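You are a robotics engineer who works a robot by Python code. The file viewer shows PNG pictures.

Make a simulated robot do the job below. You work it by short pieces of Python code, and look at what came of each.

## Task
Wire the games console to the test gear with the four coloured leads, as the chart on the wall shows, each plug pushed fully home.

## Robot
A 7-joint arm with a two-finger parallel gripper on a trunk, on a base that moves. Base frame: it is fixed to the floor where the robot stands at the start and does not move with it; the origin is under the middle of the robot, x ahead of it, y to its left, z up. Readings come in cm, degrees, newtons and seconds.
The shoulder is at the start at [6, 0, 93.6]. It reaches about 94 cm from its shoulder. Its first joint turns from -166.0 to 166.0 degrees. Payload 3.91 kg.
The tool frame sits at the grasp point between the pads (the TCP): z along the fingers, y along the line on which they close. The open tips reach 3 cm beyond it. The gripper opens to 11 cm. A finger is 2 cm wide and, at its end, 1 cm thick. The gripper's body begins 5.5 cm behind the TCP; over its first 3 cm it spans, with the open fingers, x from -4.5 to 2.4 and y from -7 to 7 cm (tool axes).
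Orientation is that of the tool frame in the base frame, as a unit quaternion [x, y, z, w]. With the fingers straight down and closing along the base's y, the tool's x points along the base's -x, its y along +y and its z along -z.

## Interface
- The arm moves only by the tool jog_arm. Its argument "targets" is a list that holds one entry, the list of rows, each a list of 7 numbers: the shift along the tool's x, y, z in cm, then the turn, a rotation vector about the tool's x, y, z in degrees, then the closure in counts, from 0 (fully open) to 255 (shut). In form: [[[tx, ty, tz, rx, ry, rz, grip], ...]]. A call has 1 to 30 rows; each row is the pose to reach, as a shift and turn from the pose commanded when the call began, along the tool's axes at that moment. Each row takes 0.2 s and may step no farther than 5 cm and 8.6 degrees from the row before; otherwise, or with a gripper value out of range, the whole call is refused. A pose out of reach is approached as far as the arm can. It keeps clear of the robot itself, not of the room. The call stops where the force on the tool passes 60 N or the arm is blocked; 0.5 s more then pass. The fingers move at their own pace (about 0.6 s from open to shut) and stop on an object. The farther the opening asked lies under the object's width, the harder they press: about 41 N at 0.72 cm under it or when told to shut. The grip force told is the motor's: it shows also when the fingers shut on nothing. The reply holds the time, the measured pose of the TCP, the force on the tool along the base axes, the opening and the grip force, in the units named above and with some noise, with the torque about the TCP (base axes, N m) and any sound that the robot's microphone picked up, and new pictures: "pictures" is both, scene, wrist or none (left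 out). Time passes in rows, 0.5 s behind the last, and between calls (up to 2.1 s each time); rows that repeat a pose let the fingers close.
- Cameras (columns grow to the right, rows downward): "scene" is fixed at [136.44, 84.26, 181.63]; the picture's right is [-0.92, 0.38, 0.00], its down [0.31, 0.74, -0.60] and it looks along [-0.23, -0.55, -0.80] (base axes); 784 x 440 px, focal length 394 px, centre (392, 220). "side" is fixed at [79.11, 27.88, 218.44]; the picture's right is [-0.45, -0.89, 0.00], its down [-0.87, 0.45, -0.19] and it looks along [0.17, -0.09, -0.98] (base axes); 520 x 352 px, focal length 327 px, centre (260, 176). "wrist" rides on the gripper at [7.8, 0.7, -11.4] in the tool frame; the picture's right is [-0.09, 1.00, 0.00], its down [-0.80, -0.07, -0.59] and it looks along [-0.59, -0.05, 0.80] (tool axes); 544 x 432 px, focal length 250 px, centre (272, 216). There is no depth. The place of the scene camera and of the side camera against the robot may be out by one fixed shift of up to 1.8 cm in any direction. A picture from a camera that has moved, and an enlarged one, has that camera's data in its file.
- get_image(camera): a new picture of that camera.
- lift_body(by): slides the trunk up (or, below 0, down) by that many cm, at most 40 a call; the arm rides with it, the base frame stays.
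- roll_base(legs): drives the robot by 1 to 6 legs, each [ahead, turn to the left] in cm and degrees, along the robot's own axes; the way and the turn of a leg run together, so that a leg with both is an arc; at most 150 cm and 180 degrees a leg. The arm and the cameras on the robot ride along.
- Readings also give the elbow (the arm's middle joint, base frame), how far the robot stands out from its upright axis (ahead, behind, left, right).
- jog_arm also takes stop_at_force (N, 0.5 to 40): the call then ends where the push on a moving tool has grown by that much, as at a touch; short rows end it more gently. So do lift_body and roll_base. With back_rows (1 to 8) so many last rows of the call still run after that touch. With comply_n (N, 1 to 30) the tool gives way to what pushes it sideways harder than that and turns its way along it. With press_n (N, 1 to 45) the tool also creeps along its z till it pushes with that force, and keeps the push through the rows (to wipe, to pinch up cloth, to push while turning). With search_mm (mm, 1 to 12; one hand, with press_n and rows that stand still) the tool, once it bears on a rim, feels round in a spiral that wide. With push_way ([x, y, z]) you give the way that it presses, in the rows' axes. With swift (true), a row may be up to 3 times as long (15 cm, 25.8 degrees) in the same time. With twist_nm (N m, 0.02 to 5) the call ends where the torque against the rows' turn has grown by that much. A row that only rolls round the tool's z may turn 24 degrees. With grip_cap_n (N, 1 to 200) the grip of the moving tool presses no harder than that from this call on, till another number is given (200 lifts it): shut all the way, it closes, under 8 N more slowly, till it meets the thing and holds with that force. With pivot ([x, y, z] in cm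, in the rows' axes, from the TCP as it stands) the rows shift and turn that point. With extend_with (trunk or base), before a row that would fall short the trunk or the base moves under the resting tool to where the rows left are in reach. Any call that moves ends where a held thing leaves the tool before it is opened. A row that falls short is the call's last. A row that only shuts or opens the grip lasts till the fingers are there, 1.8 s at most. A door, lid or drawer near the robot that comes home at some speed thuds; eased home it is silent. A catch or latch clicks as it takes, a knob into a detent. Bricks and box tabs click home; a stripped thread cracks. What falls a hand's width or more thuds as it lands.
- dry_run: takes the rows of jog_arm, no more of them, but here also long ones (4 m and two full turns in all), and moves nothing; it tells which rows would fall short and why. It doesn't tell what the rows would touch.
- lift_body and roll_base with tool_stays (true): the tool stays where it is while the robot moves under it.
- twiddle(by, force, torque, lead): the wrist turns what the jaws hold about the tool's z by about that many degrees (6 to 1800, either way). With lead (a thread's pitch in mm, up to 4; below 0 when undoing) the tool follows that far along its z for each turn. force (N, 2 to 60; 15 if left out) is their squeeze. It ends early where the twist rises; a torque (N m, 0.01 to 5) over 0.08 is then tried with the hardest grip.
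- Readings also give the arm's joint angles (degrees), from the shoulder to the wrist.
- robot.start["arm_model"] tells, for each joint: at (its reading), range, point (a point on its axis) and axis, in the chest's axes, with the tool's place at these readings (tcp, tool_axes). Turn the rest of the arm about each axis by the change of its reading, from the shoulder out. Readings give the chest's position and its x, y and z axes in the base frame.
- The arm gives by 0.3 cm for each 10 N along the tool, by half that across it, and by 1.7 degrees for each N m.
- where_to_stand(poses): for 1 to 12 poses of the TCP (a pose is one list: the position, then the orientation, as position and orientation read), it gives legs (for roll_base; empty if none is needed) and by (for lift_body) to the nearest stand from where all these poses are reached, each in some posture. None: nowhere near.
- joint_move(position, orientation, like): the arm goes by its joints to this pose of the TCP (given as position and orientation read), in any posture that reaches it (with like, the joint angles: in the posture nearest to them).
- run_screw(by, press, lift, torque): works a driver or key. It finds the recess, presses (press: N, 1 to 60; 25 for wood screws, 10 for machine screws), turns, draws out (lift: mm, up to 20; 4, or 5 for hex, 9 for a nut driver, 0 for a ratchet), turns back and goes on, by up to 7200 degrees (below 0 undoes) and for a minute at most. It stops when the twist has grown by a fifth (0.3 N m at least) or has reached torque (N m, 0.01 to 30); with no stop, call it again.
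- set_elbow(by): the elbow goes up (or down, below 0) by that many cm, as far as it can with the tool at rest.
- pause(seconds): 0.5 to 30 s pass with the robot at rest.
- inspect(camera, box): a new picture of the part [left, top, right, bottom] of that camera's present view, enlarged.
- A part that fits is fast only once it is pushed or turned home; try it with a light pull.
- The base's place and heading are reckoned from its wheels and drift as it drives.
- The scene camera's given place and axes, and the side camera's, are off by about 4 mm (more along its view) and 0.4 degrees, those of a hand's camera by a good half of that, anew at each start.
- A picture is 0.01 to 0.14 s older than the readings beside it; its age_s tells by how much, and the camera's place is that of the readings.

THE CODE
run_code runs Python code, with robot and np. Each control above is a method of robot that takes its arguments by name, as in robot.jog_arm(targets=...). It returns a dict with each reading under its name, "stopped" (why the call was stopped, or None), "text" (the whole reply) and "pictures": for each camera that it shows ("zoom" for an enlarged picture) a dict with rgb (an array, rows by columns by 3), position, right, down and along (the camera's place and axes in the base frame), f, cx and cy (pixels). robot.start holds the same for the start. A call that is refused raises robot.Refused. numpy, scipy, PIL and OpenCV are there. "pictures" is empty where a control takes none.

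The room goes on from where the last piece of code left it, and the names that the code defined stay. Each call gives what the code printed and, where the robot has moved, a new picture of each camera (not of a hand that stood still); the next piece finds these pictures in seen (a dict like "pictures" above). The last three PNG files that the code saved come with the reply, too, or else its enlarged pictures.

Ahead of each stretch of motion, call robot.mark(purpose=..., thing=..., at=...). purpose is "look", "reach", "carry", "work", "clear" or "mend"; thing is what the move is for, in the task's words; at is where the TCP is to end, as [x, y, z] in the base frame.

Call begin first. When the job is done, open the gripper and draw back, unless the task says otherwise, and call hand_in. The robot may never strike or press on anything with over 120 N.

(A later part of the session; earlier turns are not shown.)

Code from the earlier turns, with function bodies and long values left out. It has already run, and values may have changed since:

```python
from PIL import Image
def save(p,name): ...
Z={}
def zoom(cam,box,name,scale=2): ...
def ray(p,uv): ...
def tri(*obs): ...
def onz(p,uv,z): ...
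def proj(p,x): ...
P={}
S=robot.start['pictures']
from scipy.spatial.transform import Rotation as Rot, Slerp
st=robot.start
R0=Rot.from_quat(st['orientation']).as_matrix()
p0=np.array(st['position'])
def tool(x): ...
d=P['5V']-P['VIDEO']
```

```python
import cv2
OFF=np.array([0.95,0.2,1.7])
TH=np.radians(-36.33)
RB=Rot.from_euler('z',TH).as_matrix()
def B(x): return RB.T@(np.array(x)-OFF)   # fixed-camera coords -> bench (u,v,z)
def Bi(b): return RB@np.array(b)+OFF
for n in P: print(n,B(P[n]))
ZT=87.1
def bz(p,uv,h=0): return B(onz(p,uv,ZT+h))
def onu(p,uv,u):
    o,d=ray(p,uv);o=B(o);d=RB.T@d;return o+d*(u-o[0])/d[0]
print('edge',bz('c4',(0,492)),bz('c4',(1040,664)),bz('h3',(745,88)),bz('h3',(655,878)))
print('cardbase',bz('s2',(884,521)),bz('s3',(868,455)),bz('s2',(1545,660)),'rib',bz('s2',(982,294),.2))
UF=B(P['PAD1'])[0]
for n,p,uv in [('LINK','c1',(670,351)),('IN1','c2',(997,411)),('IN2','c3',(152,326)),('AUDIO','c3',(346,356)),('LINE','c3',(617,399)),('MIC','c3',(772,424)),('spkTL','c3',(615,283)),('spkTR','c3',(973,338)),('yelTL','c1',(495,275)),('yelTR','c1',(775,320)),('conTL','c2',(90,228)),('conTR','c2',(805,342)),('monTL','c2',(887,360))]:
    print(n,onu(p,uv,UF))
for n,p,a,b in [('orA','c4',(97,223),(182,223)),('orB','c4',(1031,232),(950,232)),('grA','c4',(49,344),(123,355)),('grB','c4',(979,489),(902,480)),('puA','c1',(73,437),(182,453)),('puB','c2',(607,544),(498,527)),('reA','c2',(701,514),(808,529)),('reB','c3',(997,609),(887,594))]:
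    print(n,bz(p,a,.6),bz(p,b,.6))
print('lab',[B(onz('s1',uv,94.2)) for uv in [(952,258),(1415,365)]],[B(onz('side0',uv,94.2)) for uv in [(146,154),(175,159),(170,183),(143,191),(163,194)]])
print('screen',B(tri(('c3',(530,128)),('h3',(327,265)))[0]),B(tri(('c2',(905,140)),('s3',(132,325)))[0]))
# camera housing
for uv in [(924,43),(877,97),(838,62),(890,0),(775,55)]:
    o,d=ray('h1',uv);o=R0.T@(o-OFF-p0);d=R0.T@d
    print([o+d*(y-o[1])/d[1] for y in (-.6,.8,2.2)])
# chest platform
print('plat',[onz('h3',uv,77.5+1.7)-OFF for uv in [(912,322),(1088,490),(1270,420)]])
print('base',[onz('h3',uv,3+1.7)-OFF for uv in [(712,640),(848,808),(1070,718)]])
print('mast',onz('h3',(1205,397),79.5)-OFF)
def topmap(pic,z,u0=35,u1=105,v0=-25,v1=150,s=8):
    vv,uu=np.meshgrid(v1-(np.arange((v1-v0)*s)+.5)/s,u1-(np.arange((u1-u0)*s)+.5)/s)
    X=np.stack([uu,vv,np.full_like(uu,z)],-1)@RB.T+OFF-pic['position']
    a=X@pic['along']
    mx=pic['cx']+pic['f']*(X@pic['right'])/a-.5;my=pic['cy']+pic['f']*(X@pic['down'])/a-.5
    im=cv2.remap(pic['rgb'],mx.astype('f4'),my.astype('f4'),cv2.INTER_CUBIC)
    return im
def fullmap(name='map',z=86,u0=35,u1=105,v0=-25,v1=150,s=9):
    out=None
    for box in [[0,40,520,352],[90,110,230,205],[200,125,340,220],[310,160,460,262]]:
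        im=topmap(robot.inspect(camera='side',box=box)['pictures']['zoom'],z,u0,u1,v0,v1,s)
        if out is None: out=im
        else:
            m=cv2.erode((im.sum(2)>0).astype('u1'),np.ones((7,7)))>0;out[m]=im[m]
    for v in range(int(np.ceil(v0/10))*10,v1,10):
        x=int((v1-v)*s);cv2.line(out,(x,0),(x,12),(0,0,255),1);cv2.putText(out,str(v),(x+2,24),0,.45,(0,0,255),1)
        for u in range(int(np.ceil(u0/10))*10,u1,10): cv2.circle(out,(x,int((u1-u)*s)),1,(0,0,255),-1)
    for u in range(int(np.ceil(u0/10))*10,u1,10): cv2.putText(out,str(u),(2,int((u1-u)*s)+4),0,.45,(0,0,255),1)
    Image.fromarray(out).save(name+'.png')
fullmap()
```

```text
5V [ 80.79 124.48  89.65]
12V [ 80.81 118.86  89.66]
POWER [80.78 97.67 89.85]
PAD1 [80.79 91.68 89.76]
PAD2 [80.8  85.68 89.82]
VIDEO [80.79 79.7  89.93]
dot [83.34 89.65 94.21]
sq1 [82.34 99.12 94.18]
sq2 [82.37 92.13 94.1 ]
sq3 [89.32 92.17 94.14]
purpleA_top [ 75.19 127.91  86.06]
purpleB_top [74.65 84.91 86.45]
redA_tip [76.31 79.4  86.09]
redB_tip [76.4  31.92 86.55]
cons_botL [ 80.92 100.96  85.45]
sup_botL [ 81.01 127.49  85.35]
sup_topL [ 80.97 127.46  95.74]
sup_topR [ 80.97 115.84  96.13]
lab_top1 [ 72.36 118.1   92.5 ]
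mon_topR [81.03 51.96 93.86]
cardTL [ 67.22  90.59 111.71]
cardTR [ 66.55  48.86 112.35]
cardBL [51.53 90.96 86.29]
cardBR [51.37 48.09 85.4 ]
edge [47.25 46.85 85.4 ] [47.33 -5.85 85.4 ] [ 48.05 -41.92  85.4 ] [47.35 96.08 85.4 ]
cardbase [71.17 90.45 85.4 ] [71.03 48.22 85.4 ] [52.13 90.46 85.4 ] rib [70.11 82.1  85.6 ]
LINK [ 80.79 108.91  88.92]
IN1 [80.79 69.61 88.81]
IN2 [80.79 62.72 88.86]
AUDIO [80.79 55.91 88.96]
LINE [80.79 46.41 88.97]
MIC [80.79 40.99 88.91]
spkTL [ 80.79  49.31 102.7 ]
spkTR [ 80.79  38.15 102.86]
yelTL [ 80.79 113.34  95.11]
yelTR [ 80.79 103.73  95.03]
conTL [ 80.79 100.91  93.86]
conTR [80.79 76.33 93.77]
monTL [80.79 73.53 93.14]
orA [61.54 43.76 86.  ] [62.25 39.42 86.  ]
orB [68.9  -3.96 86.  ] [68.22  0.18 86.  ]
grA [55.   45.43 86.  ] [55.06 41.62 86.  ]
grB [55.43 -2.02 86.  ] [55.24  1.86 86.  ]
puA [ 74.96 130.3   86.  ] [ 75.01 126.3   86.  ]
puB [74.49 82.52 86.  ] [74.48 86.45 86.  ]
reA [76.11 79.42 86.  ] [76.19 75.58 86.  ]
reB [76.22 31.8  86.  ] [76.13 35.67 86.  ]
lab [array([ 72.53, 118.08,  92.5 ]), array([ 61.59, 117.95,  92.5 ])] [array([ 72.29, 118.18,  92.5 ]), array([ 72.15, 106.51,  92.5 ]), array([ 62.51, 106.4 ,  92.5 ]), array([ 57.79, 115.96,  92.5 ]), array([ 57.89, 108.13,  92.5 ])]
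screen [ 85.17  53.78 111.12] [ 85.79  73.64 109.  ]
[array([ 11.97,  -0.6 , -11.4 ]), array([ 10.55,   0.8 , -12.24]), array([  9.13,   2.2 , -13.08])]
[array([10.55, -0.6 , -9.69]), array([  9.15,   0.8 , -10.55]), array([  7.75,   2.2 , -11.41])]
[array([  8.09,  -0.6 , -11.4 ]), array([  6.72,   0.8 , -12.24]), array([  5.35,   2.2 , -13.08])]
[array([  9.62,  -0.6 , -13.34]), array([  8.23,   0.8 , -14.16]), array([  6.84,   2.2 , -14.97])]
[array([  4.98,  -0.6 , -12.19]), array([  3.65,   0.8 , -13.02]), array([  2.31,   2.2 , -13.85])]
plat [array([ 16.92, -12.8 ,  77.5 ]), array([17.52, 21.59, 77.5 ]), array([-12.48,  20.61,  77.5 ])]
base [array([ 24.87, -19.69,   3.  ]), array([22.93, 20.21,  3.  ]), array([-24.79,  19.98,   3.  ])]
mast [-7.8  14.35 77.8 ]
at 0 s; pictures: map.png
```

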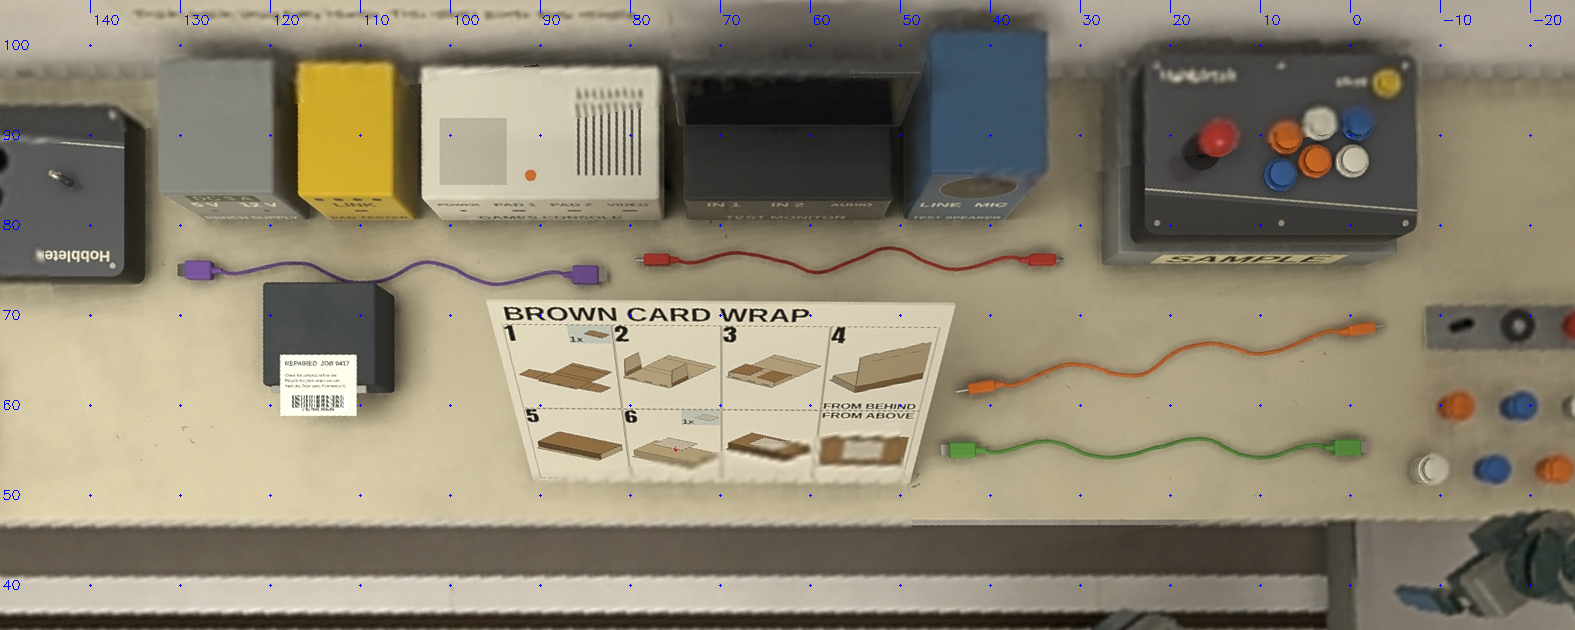

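```python
zoom('wrist',[272,100,544,400],'w1');zoom('wrist',[0,0,300,240],'w2');zoom('scene',[380,75,520,275],'k1')
def onv(p,uv,v):
    o,d=ray(p,uv);o=B(o);d=RB.T@d;return o+d*(v-o[1])/d[1]
print(onv('s2',(982,294),82.1),onv('s2',(1130,60),82.1))
print('card top L',onv('c2',(219,561),90.5),onv('h3',(463,594),90.5),'R',onv('c3',(638,689),48.2),onv('h3',(555,263),48.2))
for uv in [(530,280),(544,305),(300,150),(544,270),(170,0),(544,262)]:
    print(uv,RB.T@onz('wrist0',uv,0))
```

```text
w1 (432, 544, 3) 360.0 152.3 167.0
w2 (432, 544, 3) 450.1 489.6 388.8
k1 (440, 784, 3) 867.4 264.4 319.0
[70.11 82.1  85.59] [66.45 82.1  97.89]
card top L [ 66.63  90.5  112.2 ] [ 67.04  90.5  111.66] R [ 67.04  48.2  108.75] [ 66.71  48.2  111.74]
(530, 280) [ 62.48 213.45   0.  ]
(544, 305) [ 72.55 252.6    0.  ]
(300, 150) [68.01 25.66  0.  ]
(544, 270) [ 52.25 210.76   0.  ]
(170, 0) [ 47.43 -42.34   0.  ]
(544, 262) [ 48.29 202.6    0.  ]
at 0 s; pictures: w1.png, w2.png, k1.png
```

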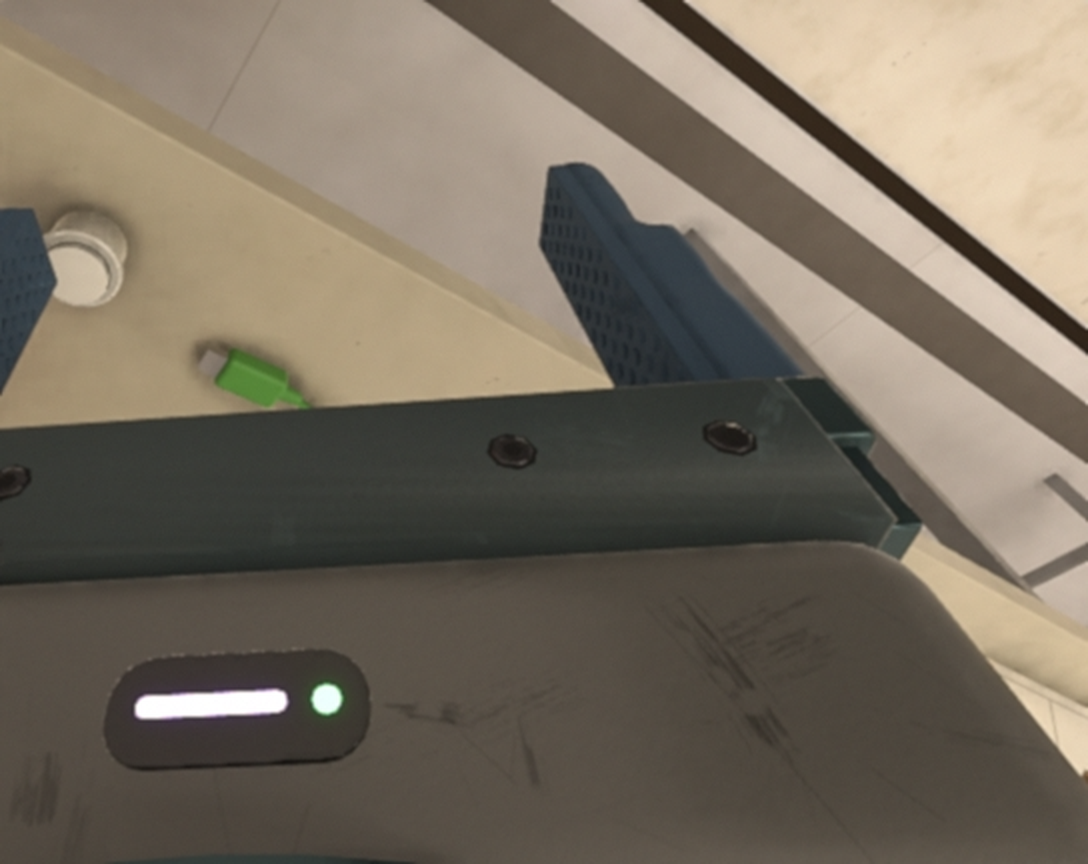

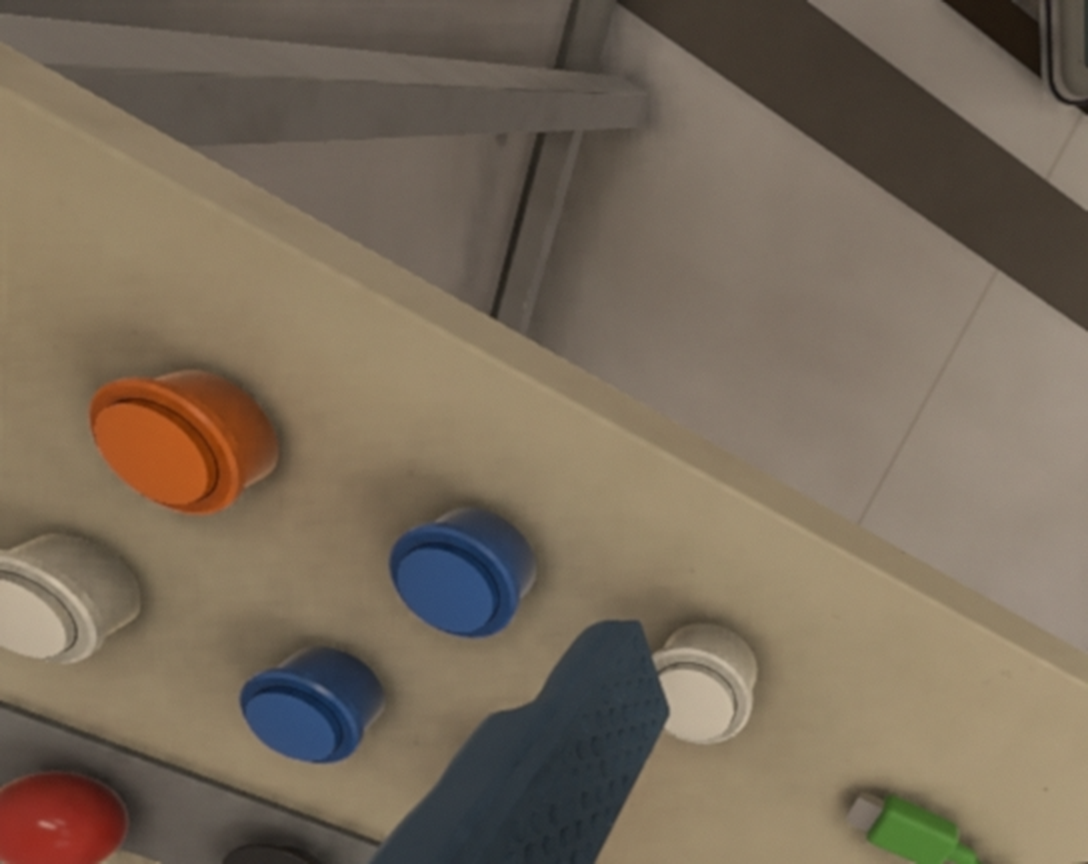

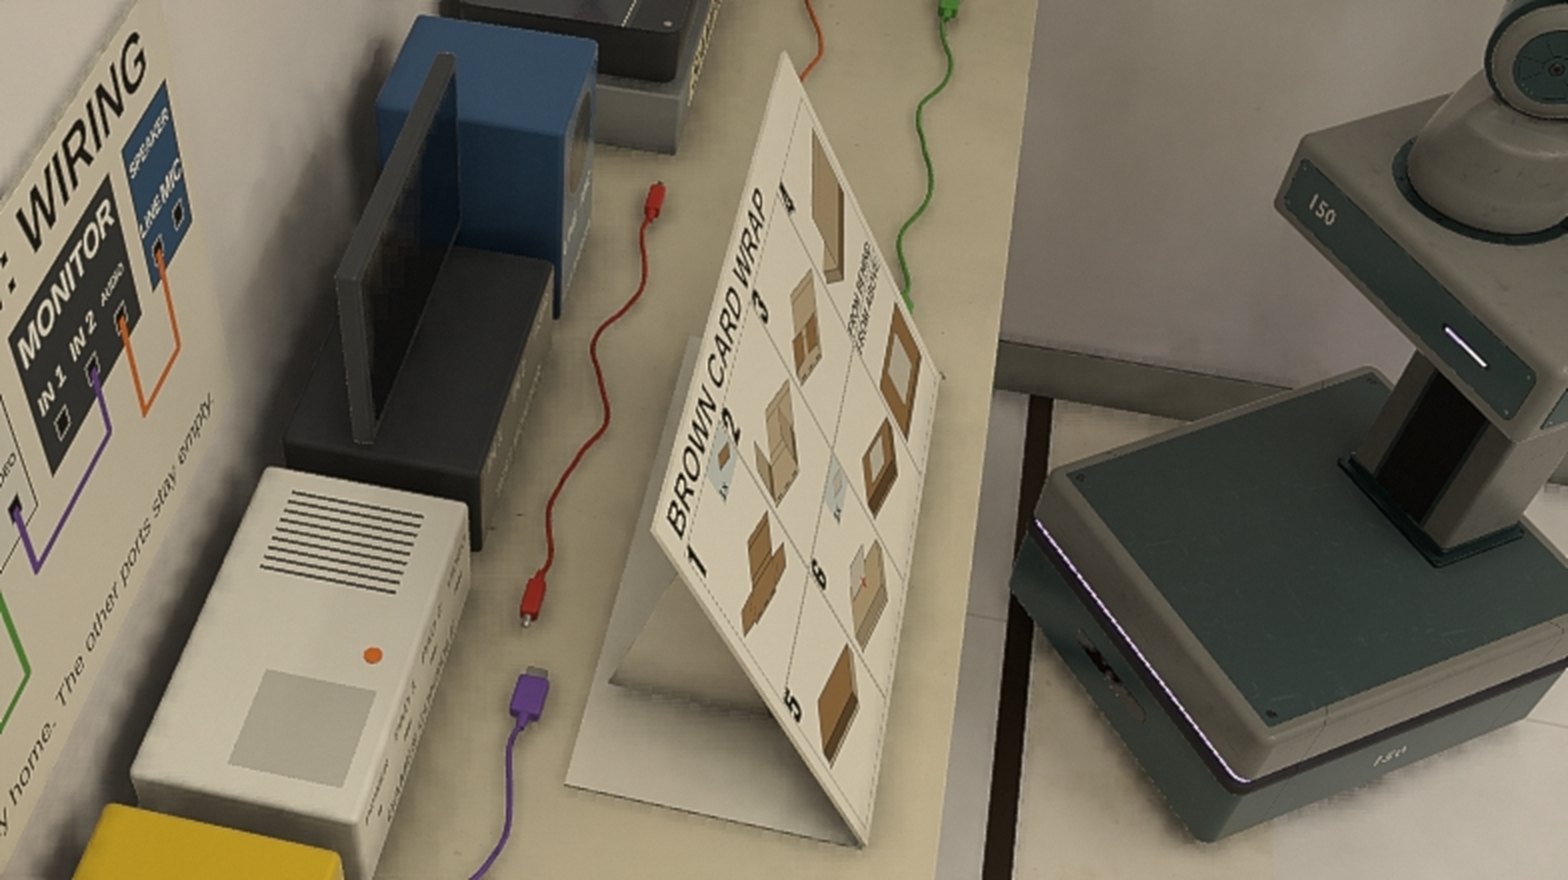

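```python
for p,uv in [('w1',(692,231)),('w1',(684,236)),('w2',(645,95)),('w2',(640,125)),('w2',(632,78)),('w1',(1050,478))]:
    print(p,uv,RB.T@onz(p,uv,0))
zoom('wrist',[385,165,475,237],'w3')
AM=st['arm_model'];AT=np.array(AM['at']);PT=np.array(AM['point']);AX=np.array(AM['axis']);AX/=np.linalg.norm(AX,axis=1)[:,None];RG=np.array(AM['range'])
TA=np.array(AM['tool_axes']).T
def fk(q,cp,cR):
    R=cR.copy();t=np.array(cp,float);pts=[];axs=[];Rs=[]
    for i in range(7):
        pts.append(t+R@PT[i]);axs.append(R@AX[i])
        Ri=Rot.from_rotvec(AX[i]*np.radians(q[i]-AT[i])).as_matrix()
        t=t+R@(PT[i]-Ri@PT[i]);R=R@Ri;Rs.append((t.copy(),R.copy()))
    return t+R@np.array(AM['tcp']),R@TA,np.array(pts),np.array(axs)
def ik(p,Rt,q0,cp,cR,n=60):
    q=np.array(q0,float)
    for k in range(n):
        x,R,pts,axs=fk(q,cp,cR)
        e=np.r_[p-x,20*Rot.from_matrix(Rt@R.T).as_rotvec()]
        J=np.vstack([np.cross(axs,x-pts).T,20*axs.T])
        Ji=J.T@np.linalg.inv(J@J.T+.5*np.eye(6))
        z=np.zeros(7);z[2]=-.1*np.radians(q[2])
        dq=np.degrees(Ji@e+(np.eye(7)-Ji@J)@z);dq*=min(1,10/np.abs(dq).max())
        q=np.clip(q+dq,RG[:,0],RG[:,1])
        if np.abs(dq).max()<.02:break
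    return q,np.linalg.norm(e)
RDOWN=np.array([[-1,0,0],[0,1,0],[0,0,-1.]])
def ori(yaw=0,lean=0,roll=0):
    # bench-frame tool orientation: plug heading yaw (0 = at the wall, + left); lean + = wrist back from the plug's tip; roll + = wrist to the plug's right
    return (Rot.from_euler('z',yaw,degrees=True)*Rot.from_euler('x',roll,degrees=True)*Rot.from_euler('y',-lean,degrees=True)).as_matrix()@RDOWN
cR=Rot.from_euler('z',90,degrees=True).as_matrix()
for uc in (27,31):
  cp=np.array([uc,69,116.])
  for n,g,o in [('puB',(74.5,85.4,86),(-90,0,0)),('IN2',(77.5,62.7,89.5),(0,0,0)),('12V',(79,119,89.5),(0,10,0)),('redB',(76.2,34.8,86),(-90,0,0)),('hang',(75,48,137),(-60,0,0)),('grA',(55,42.7,86),(90,10,0)),('LINE',(77,46.4,89.5),(0,22,25)),('orB',(70,22,86),(-90,22,0))]:
    Rt=ori(*o);p=np.array(g)-Rt@[0,0,2.6]
    q,e=ik(p,Rt,[90,40,0,100,0,40,0],cp,cR);x,R,pts,axs=fk(q,cp,cR)
    print(uc,n,q.round(0),round(e,2),'slope',round(np.degrees(np.arcsin(-axs[4][2]))),'wrist',pts[5])
```

```text
w1 (692, 231) [53.29 80.42  0.  ]
w1 (684, 236) [54.69 80.    0.  ]
w2 (645, 95) [ 52.73 -37.34   0.  ]
w2 (640, 125) [ 55.32 -36.98   0.  ]
w2 (632, 78) [ 52.11 -38.86   0.  ]
w1 (1050, 478) [ 54.68 199.3    0.  ]
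w3 (432, 544, 3) 1500.2 -676.0 306.0
27 puB [ 72.  47.  -7. 108.  13.  26.  91.] 0.0 slope 64 wrist [ 74.5   85.38 109.1 ]
27 IN2 [104.  46.   1. 101.  -0.  33. -14.] 0.0 slope 57 wrist [ 77.51  62.69 112.6 ]
27 12V [47. 61. -1. 67. -8. 45. 48.] 0.0 slope 38 wrist [ 75.01 118.99 112.25]
27 redB [128.  63.  -3.  70.   4.  47.  48.] 0.0 slope 43 wrist [ 76.19  34.78 109.1 ]
27 hang [120.  31.  -0.  43.   0. 106.  30.] 0.0 slope -16 wrist [ 75.    47.98 160.1 ]
27 grA [ 152.   46.   12.  113.   -5.   30. -139.] 0.0 slope 67 wrist [ 54.99  38.69 108.75]
27 LINE [137.  54.   6.  91.  43.  43. -72.] 0.0 slope 54 wrist [ 68.34  37.35 108.91]
27 orB [129.  63. -11.  75. -12.  28.  56.] 0.0 slope 46 wrist [ 70.    30.64 107.43]
31 puB [ 70.  44.  -8. 116.  16.  21.  88.] 0.0 slope 69 wrist [ 74.5   85.38 109.1 ]
31 IN2 [106.  42.   1. 110.  -0.  28. -15.] 0.0 slope 62 wrist [ 77.51  62.69 112.6 ]
31 12V [44. 57. -2. 76. -8. 40. 51.] 0.0 slope 43 wrist [ 75.01 119.   112.25]
31 redB [129.  59.  -4.  79.   5.  42.  45.] 0.0 slope 48 wrist [ 76.19  34.78 109.1 ]
31 hang [122.  23.  -1.  56.   0. 101.  28.] 0.0 slope -11 wrist [ 75.    47.98 160.1 ]
31 grA [ 156.   45.   11.  117.   -5.   27. -143.] 0.0 slope 70 wrist [ 54.99  38.69 108.75]
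31 LINE [141.  51.   8.  98.  43.  41. -77.] 0.0 slope 58 wrist [ 68.34  37.35 108.91]
31 orB [130.  60. -14.  82.  -8.  23.  52.] 0.0 slope 50 wrist [ 69.99  30.64 107.43]
at 0 s; pictures: w3.png
```

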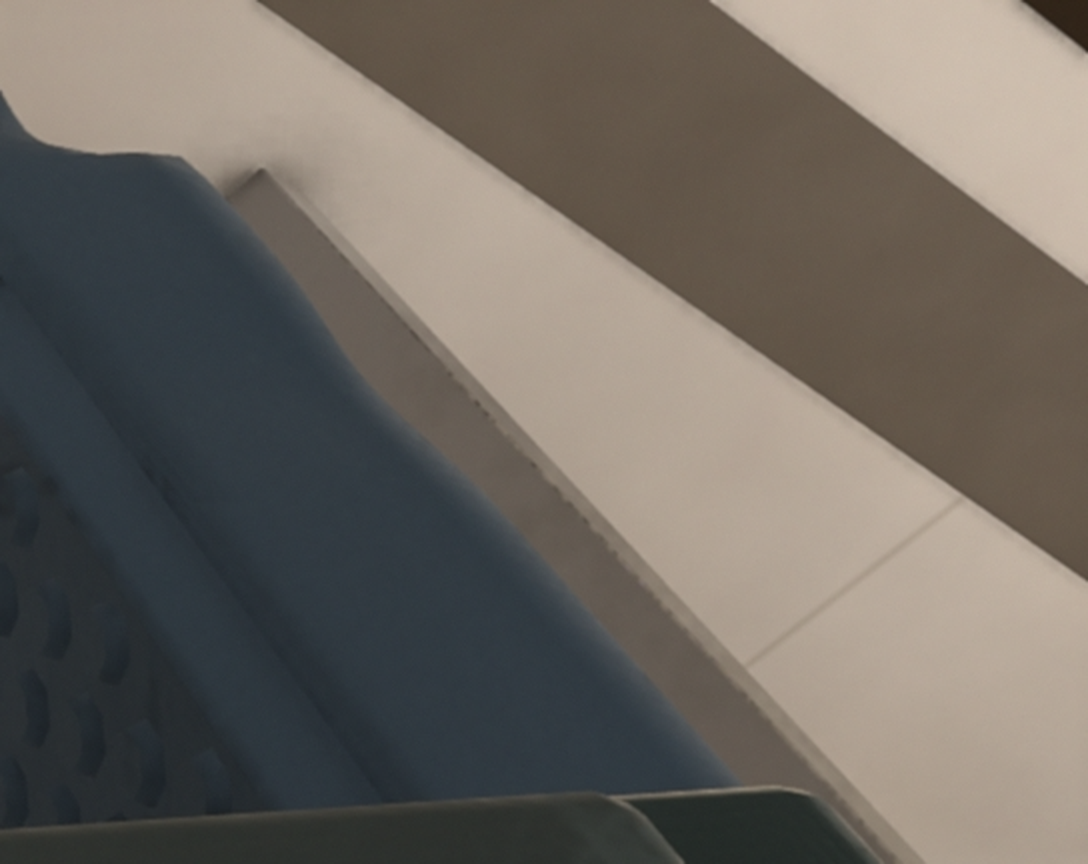

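```python
def W(b): return RB@np.array(b,float)      # bench -> base
robot.mark(purpose='reach',thing='purple lead',at=list(W([58,101,122.5])))
r=robot.lift_body(by=22.5);print(r['text'])
if not r['stopped']:
    r=robot.roll_base(legs=[[15,0],[41.5*np.radians(53.6),53.6]]);print(r['text'])
L=r
```

```text
time_s: 3.4
position: [32.17, -29.23, 122.6]
orientation: [0.0, 1.0, 0.0, 0.001]
wrist_force: [-0.2, 0.0, 0.5]
torque: [-0.01, 0.01, 0.05]
gripper_width: 11.03
grip_force: 0.0
joint angles: [53.5, 3.6, 6.3, 110.8, -0.5, 65.7, -47.0]
elbow: [10.12, -4.71, 153.95]
trunk travel left (down, up): [-60.6, 0.4]
robot x, y, heading: [-0.05, 0.14, 0.1]
stands out: [37.7, 25.1, 25.8, 36.2]
chest position: [-0.58, 0.03, 116.04]
chest axes: [[1.0, 0.0, 0.0039], [0.0, 1.0, 0.0], [-0.0039, 0.0, 1.0]]
time_s: 7.2
position: [90.31, 24.86, 122.61]
orientation: [-0.448, 0.894, 0.001, 0.001]
wrist_force: [0.5, 0.4, -0.5]
torque: [-0.01, -0.01, 0.01]
gripper_width: 11.03
grip_force: 0.0
joint angles: [53.8, 3.3, 6.0, 111.0, -0.3, 65.8, -47.7]
elbow: [57.28, 21.39, 153.87]
trunk travel left (down, up): [-60.6, 0.4]
robot x, y, heading: [47.65, 16.25, 53.1]
stands out: [37.9, 25.0, 25.8, 36.0]
chest position: [47.59, 16.41, 116.28]
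chest axes: [[0.5984, 0.8012, 0.0003], [-0.8012, 0.5984, -0.0021], [-0.0018, 0.0011, 1.0]]
at 7 s; pictures: scene, wrist, side
```

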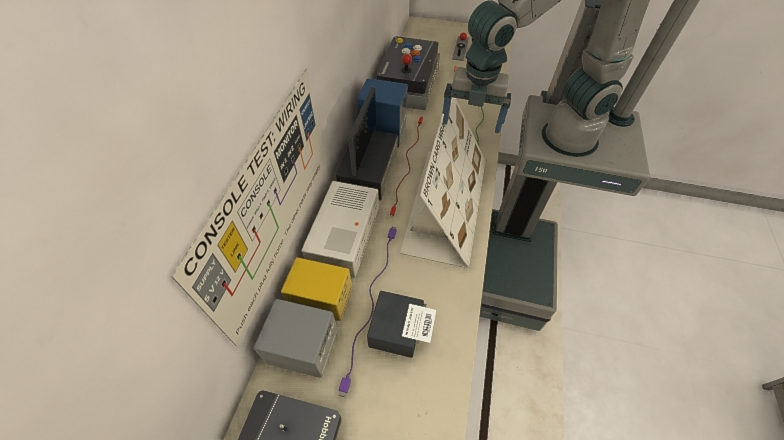

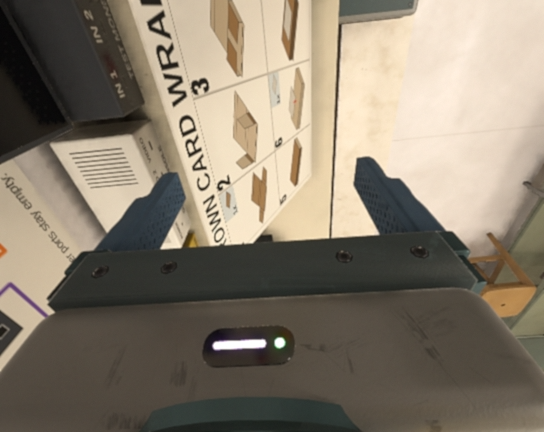

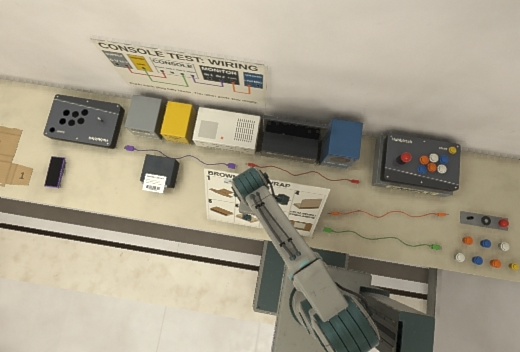

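```python
zoom('scene',[420,0,600,140],'g1');zoom('side',[215,155,345,275],'g2');zoom('scene',[470,90,680,345],'g3')
Z['wristA']=seen['wrist']
print(RB.T@np.array(L['position']),RB.T@np.array(L['chest position']))
```

```text
g1 (440, 784, 3) 1239.1 21.1 691.4
g2 (352, 520, 3) 959.1 201.3 61.6
g3 (440, 784, 3) 680.3 107.6 224.3
[ 58.03  73.53 122.61] [ 28.62  41.41 116.28]
at 7 s; pictures: g1.png, g2.png, g3.png
```

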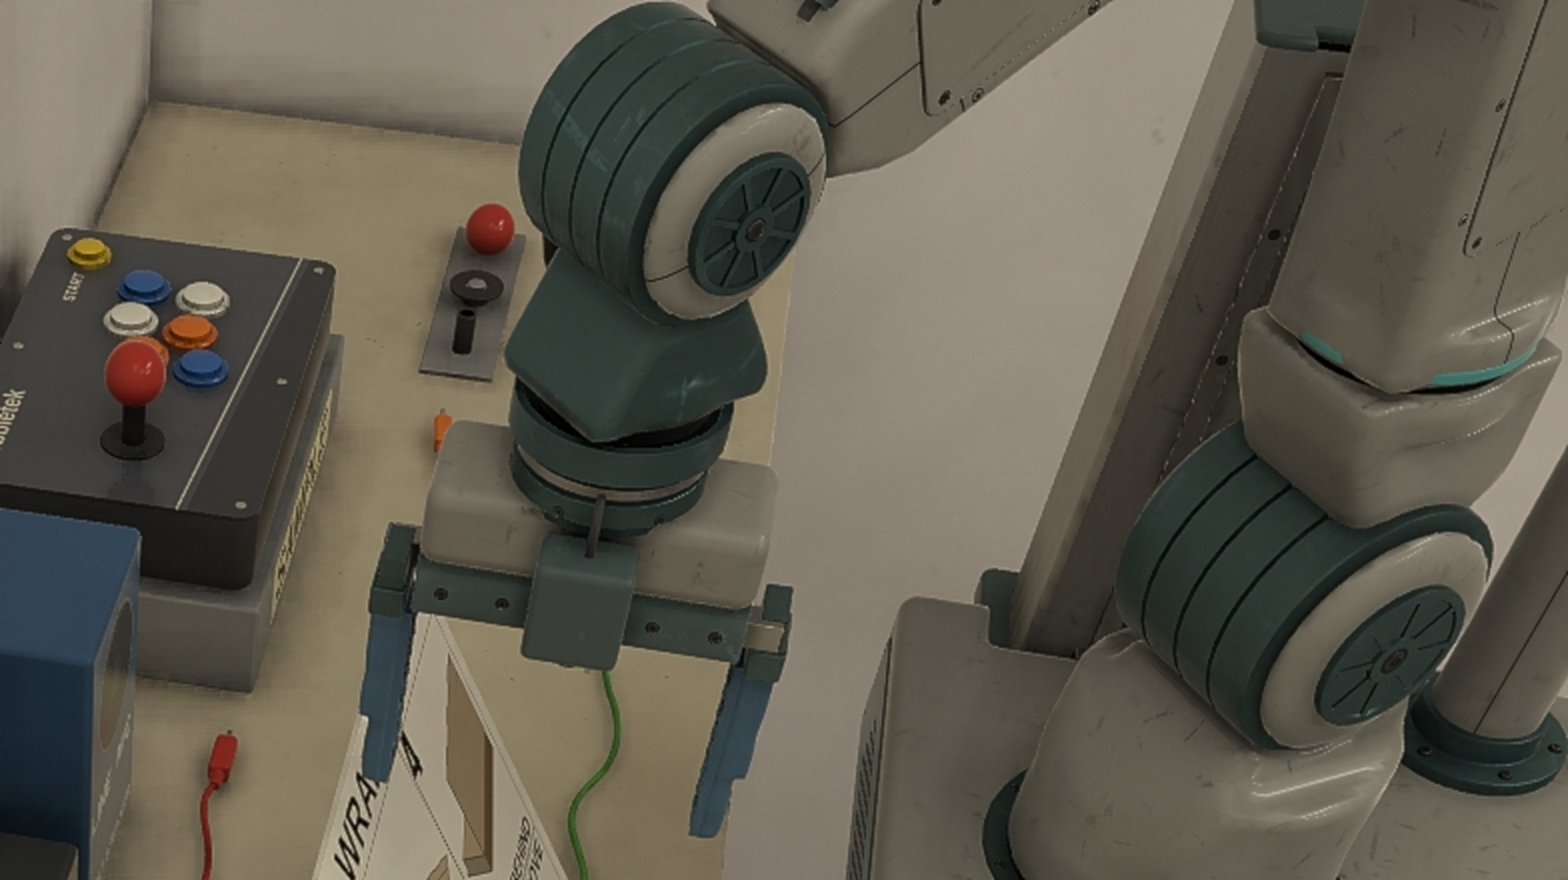

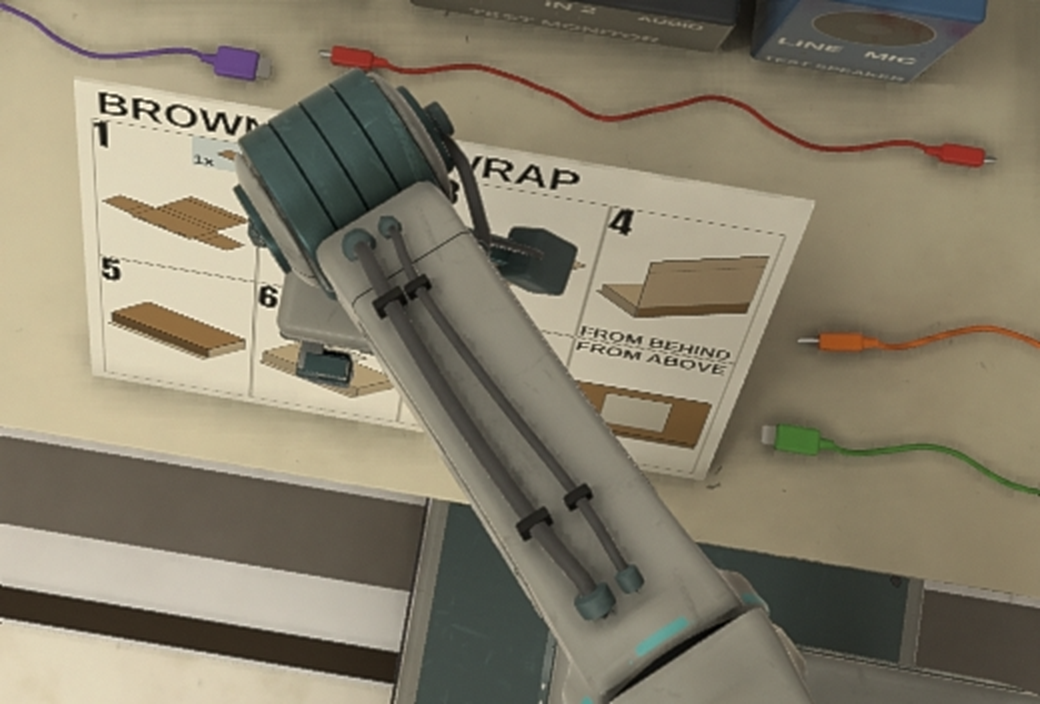

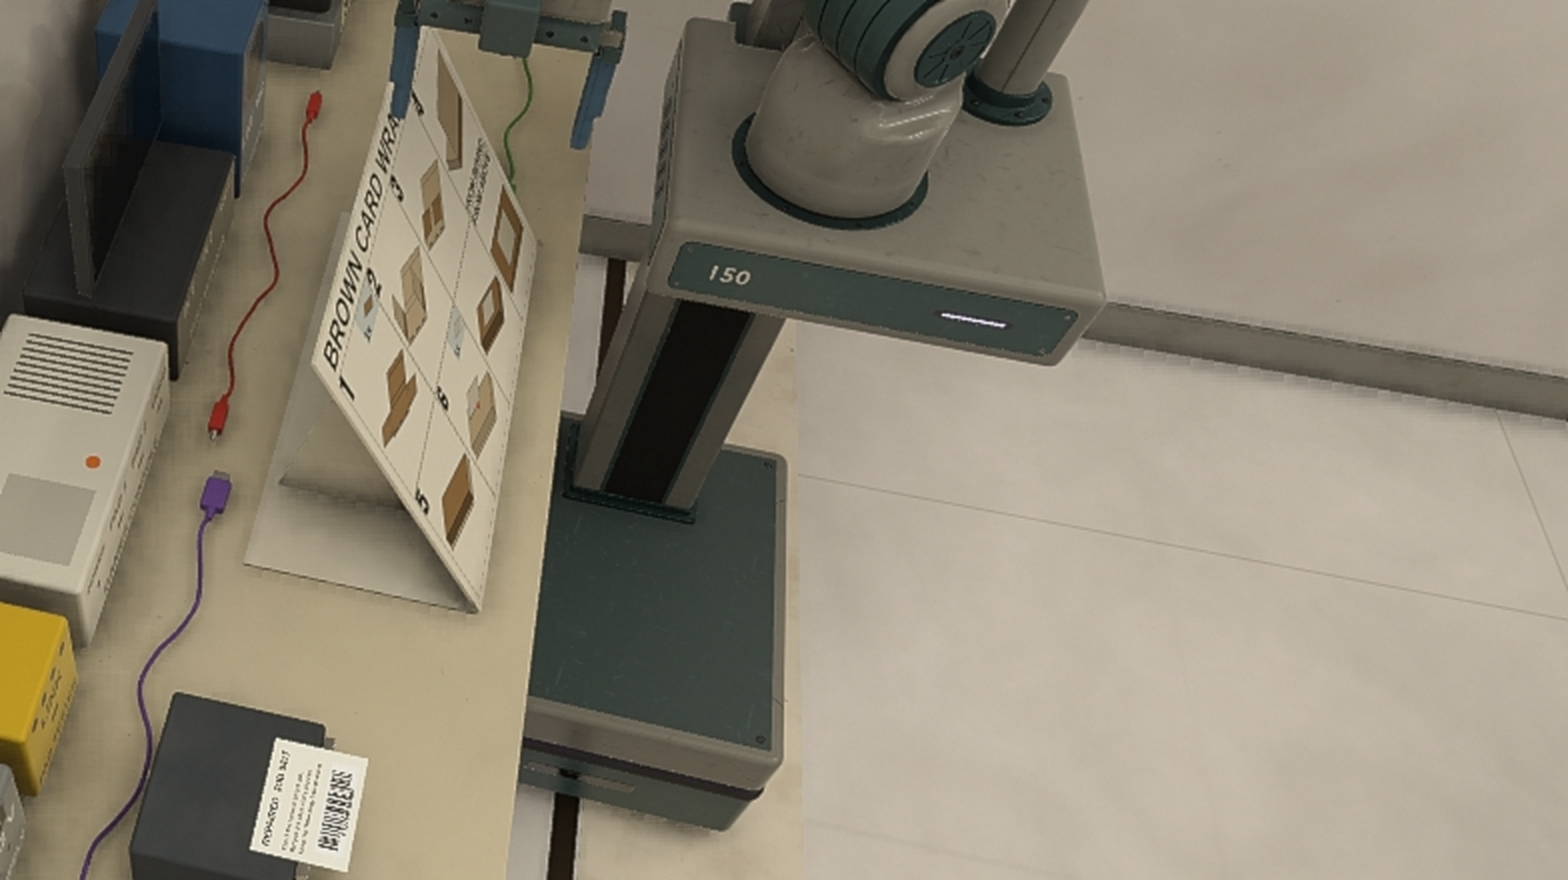

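```python
def state(r):
    return RB.T@np.array(r['position']),RB.T@Rot.from_quat(r['orientation']).as_matrix()
def chest(r): return RB.T@np.array(r['chest position']),RB.T@np.array(r['chest axes']).T
p,Rt=state(L);cp,cR=chest(L);x,R,pts,axs=fk(L['joint angles'],cp,cR)
print(p,x,pts[5],axs[4],axs[5])
cap,e=tri(('g1',(757,230)),('g2',(257,232)));print('cap',B(cap),e,B(cap)-pts[5],(B(cap)-pts[5])@axs[5])
for t,uv in [((-2.3,4.5,-6.4),(715,638)),((-2.3,-4.5,-6.4),(441,594)),((-1,6,3),(703,836)),((-1,-6,3),(374,780))]:
    x=p+Rt@t;print(t,proj('g1',Bi(x)),uv,B(onz('g1',uv,x[2]+1.7))-x)
for uv in [(237,145),(365,68),(257,232),(447,118)]: print('wrist',uv,B(onz('g2',uv,pts[5][2]+1.7))-pts[5])
for uv in [(350,305),(475,230)]: print('fore',uv,B(onz('g2',uv,pts[5][2]+1.7+5))-pts[5])
# forearm underside in the plane 3 cm to the visible side
def onplane(pic,uv,p0_,n):
    o,d=ray(pic,uv);o=B(o);d=RB.T@d;return o+d*((p0_-o)@n)/(d@n)
up=np.cross(axs[4],axs[5]);up*=np.sign(up[2])
wc=B(cap)-axs[5]*((B(cap)-pts[5])@axs[5])
for uv in [(830,178),(880,170),(915,150),(965,112),(1110,5),(845,90),(860,60)]:
    x=onplane('g1',uv,wc+3*axs[5],axs[5])-wc;print(uv,round(-x@axs[4],1),round(x@up,1))
for uv in [(827,135),(630,260),(700,325),(770,92)]:
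    x=onplane('g1',uv,wc+3.5*axs[5],axs[5])-wc;print('disc',uv,np.linalg.norm(x).round(1))
print('base',B(onz('g3',(728,830),4.7)),[B(onz('g3',uv,23)) for uv in [(780,765),(785,455)]])
print('plat',[B(onz('g3',uv,101.7)) for uv in [(668,228),(688,20),(1105,295),(1065,75)]])
```

```text
[ 58.03  73.53 122.61] [ 58.11  73.93 122.43] [ 58.11  74.01 142.93] [ 0.68  0.61 -0.41] [-0.67  0.74 -0.  ]
cap [ 55.93  75.89 142.52] [0.04, 0.04] [-2.19  1.88 -0.41] 2.85815132712351
(-2.3, 4.5, -6.4) [736.44 635.51] (715, 638) [0.68 0.3  0.  ]
(-2.3, -4.5, -6.4) [465.43 594.51] (441, 594) [0.8  0.17 0.  ]
(-1, 6, 3) [723.19 838.18] (703, 836) [0.72 0.05 0.  ]
(-1, -6, 3) [395.62 784.65] (374, 780) [ 0.82 -0.07  0.  ]
wrist (237, 145) [0.97 3.22 0.  ]
wrist (365, 68) [ 4.83 -1.21  0.  ]
wrist (257, 232) [-2.28  1.84  0.  ]
wrist (447, 118) [ 3.37 -4.72  0.  ]
fore (350, 305) [-4.97 -2.41  5.  ]
fore (475, 230) [-1.56 -6.42  5.  ]
(830, 178) 2.4 0.1
(880, 170) 4.0 -0.9
(915, 150) 5.2 -1.1
(965, 112) 7.0 -1.1
(1110, 5) 12.0 -1.2
(845, 90) 3.2 2.5
(860, 60) 3.7 3.1
disc (827, 135) 4.6
disc (630, 260) 6.3
disc (700, 325) 4.5
disc (770, 92) 5.9
base [ 8.86 65.57  3.  ] [array([ 8.01, 64.04, 21.3 ]), array([ 7.25, 14.71, 21.3 ])]
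plat [array([ 42.49,  58.96, 100.  ]), array([ 41.95,  29.77, 100.  ]), array([  8.21,  58.33, 100.  ]), array([  7.94,  29.87, 100.  ])]
at 7 s; pictures: none, as the robot has not moved
```

```python
robot.mark(purpose='reach',thing='purple lead',at=list(W([57.6,101,122.6])))
L=robot.roll_base(legs=[[27,0.9]]);print(L['text']);print(L['position'],L['orientation'])
zoom('scene',[400,70,560,230],'g1');zoom('side',[130,140,260,260],'g2');zoom('wrist',[0,0,300,240],'w1')
print(Z['w1']['position'].tolist(),Z['w1']['right'].tolist())
```

```text
time_s: 9.4
position: [105.94, 46.72, 122.61]
orientation: [-0.455, 0.891, -0.001, 0.001]
wrist_force: [-0.4, -0.3, 0.0]
torque: [0.03, 0.02, -0.02]
gripper_width: 11.03
grip_force: 0.0
joint angles: [53.8, 3.3, 6.0, 111.0, -0.3, 65.7, -47.7]
elbow: [72.84, 42.8, 153.68]
trunk travel left (down, up): [-60.6, 0.4]
robot x, y, heading: [63.37, 37.88, 54.0]
stands out: [37.9, 25.0, 25.8, 36.1]
chest position: [63.29, 37.63, 116.28]
chest axes: [[0.5875, 0.8092, -0.0002], [-0.8092, 0.5875, -0.0019], [-0.0014, 0.0012, 1.0]]
[105.94, 46.72, 122.61] [-0.455, 0.891, -0.001, 0.001]
g1 (440, 784, 3) 1084.2 150.0 412.5
g2 (352, 520, 3) 959.1 450.7 105.6
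w1 (432, 544, 3) 450.1 489.6 388.8
[100.8, 40.81, 133.97] [-0.7543, 0.6565, -0.0012]
at 9 s; pictures: scene, wrist, side, g1.png, g2.png, w1.png
```

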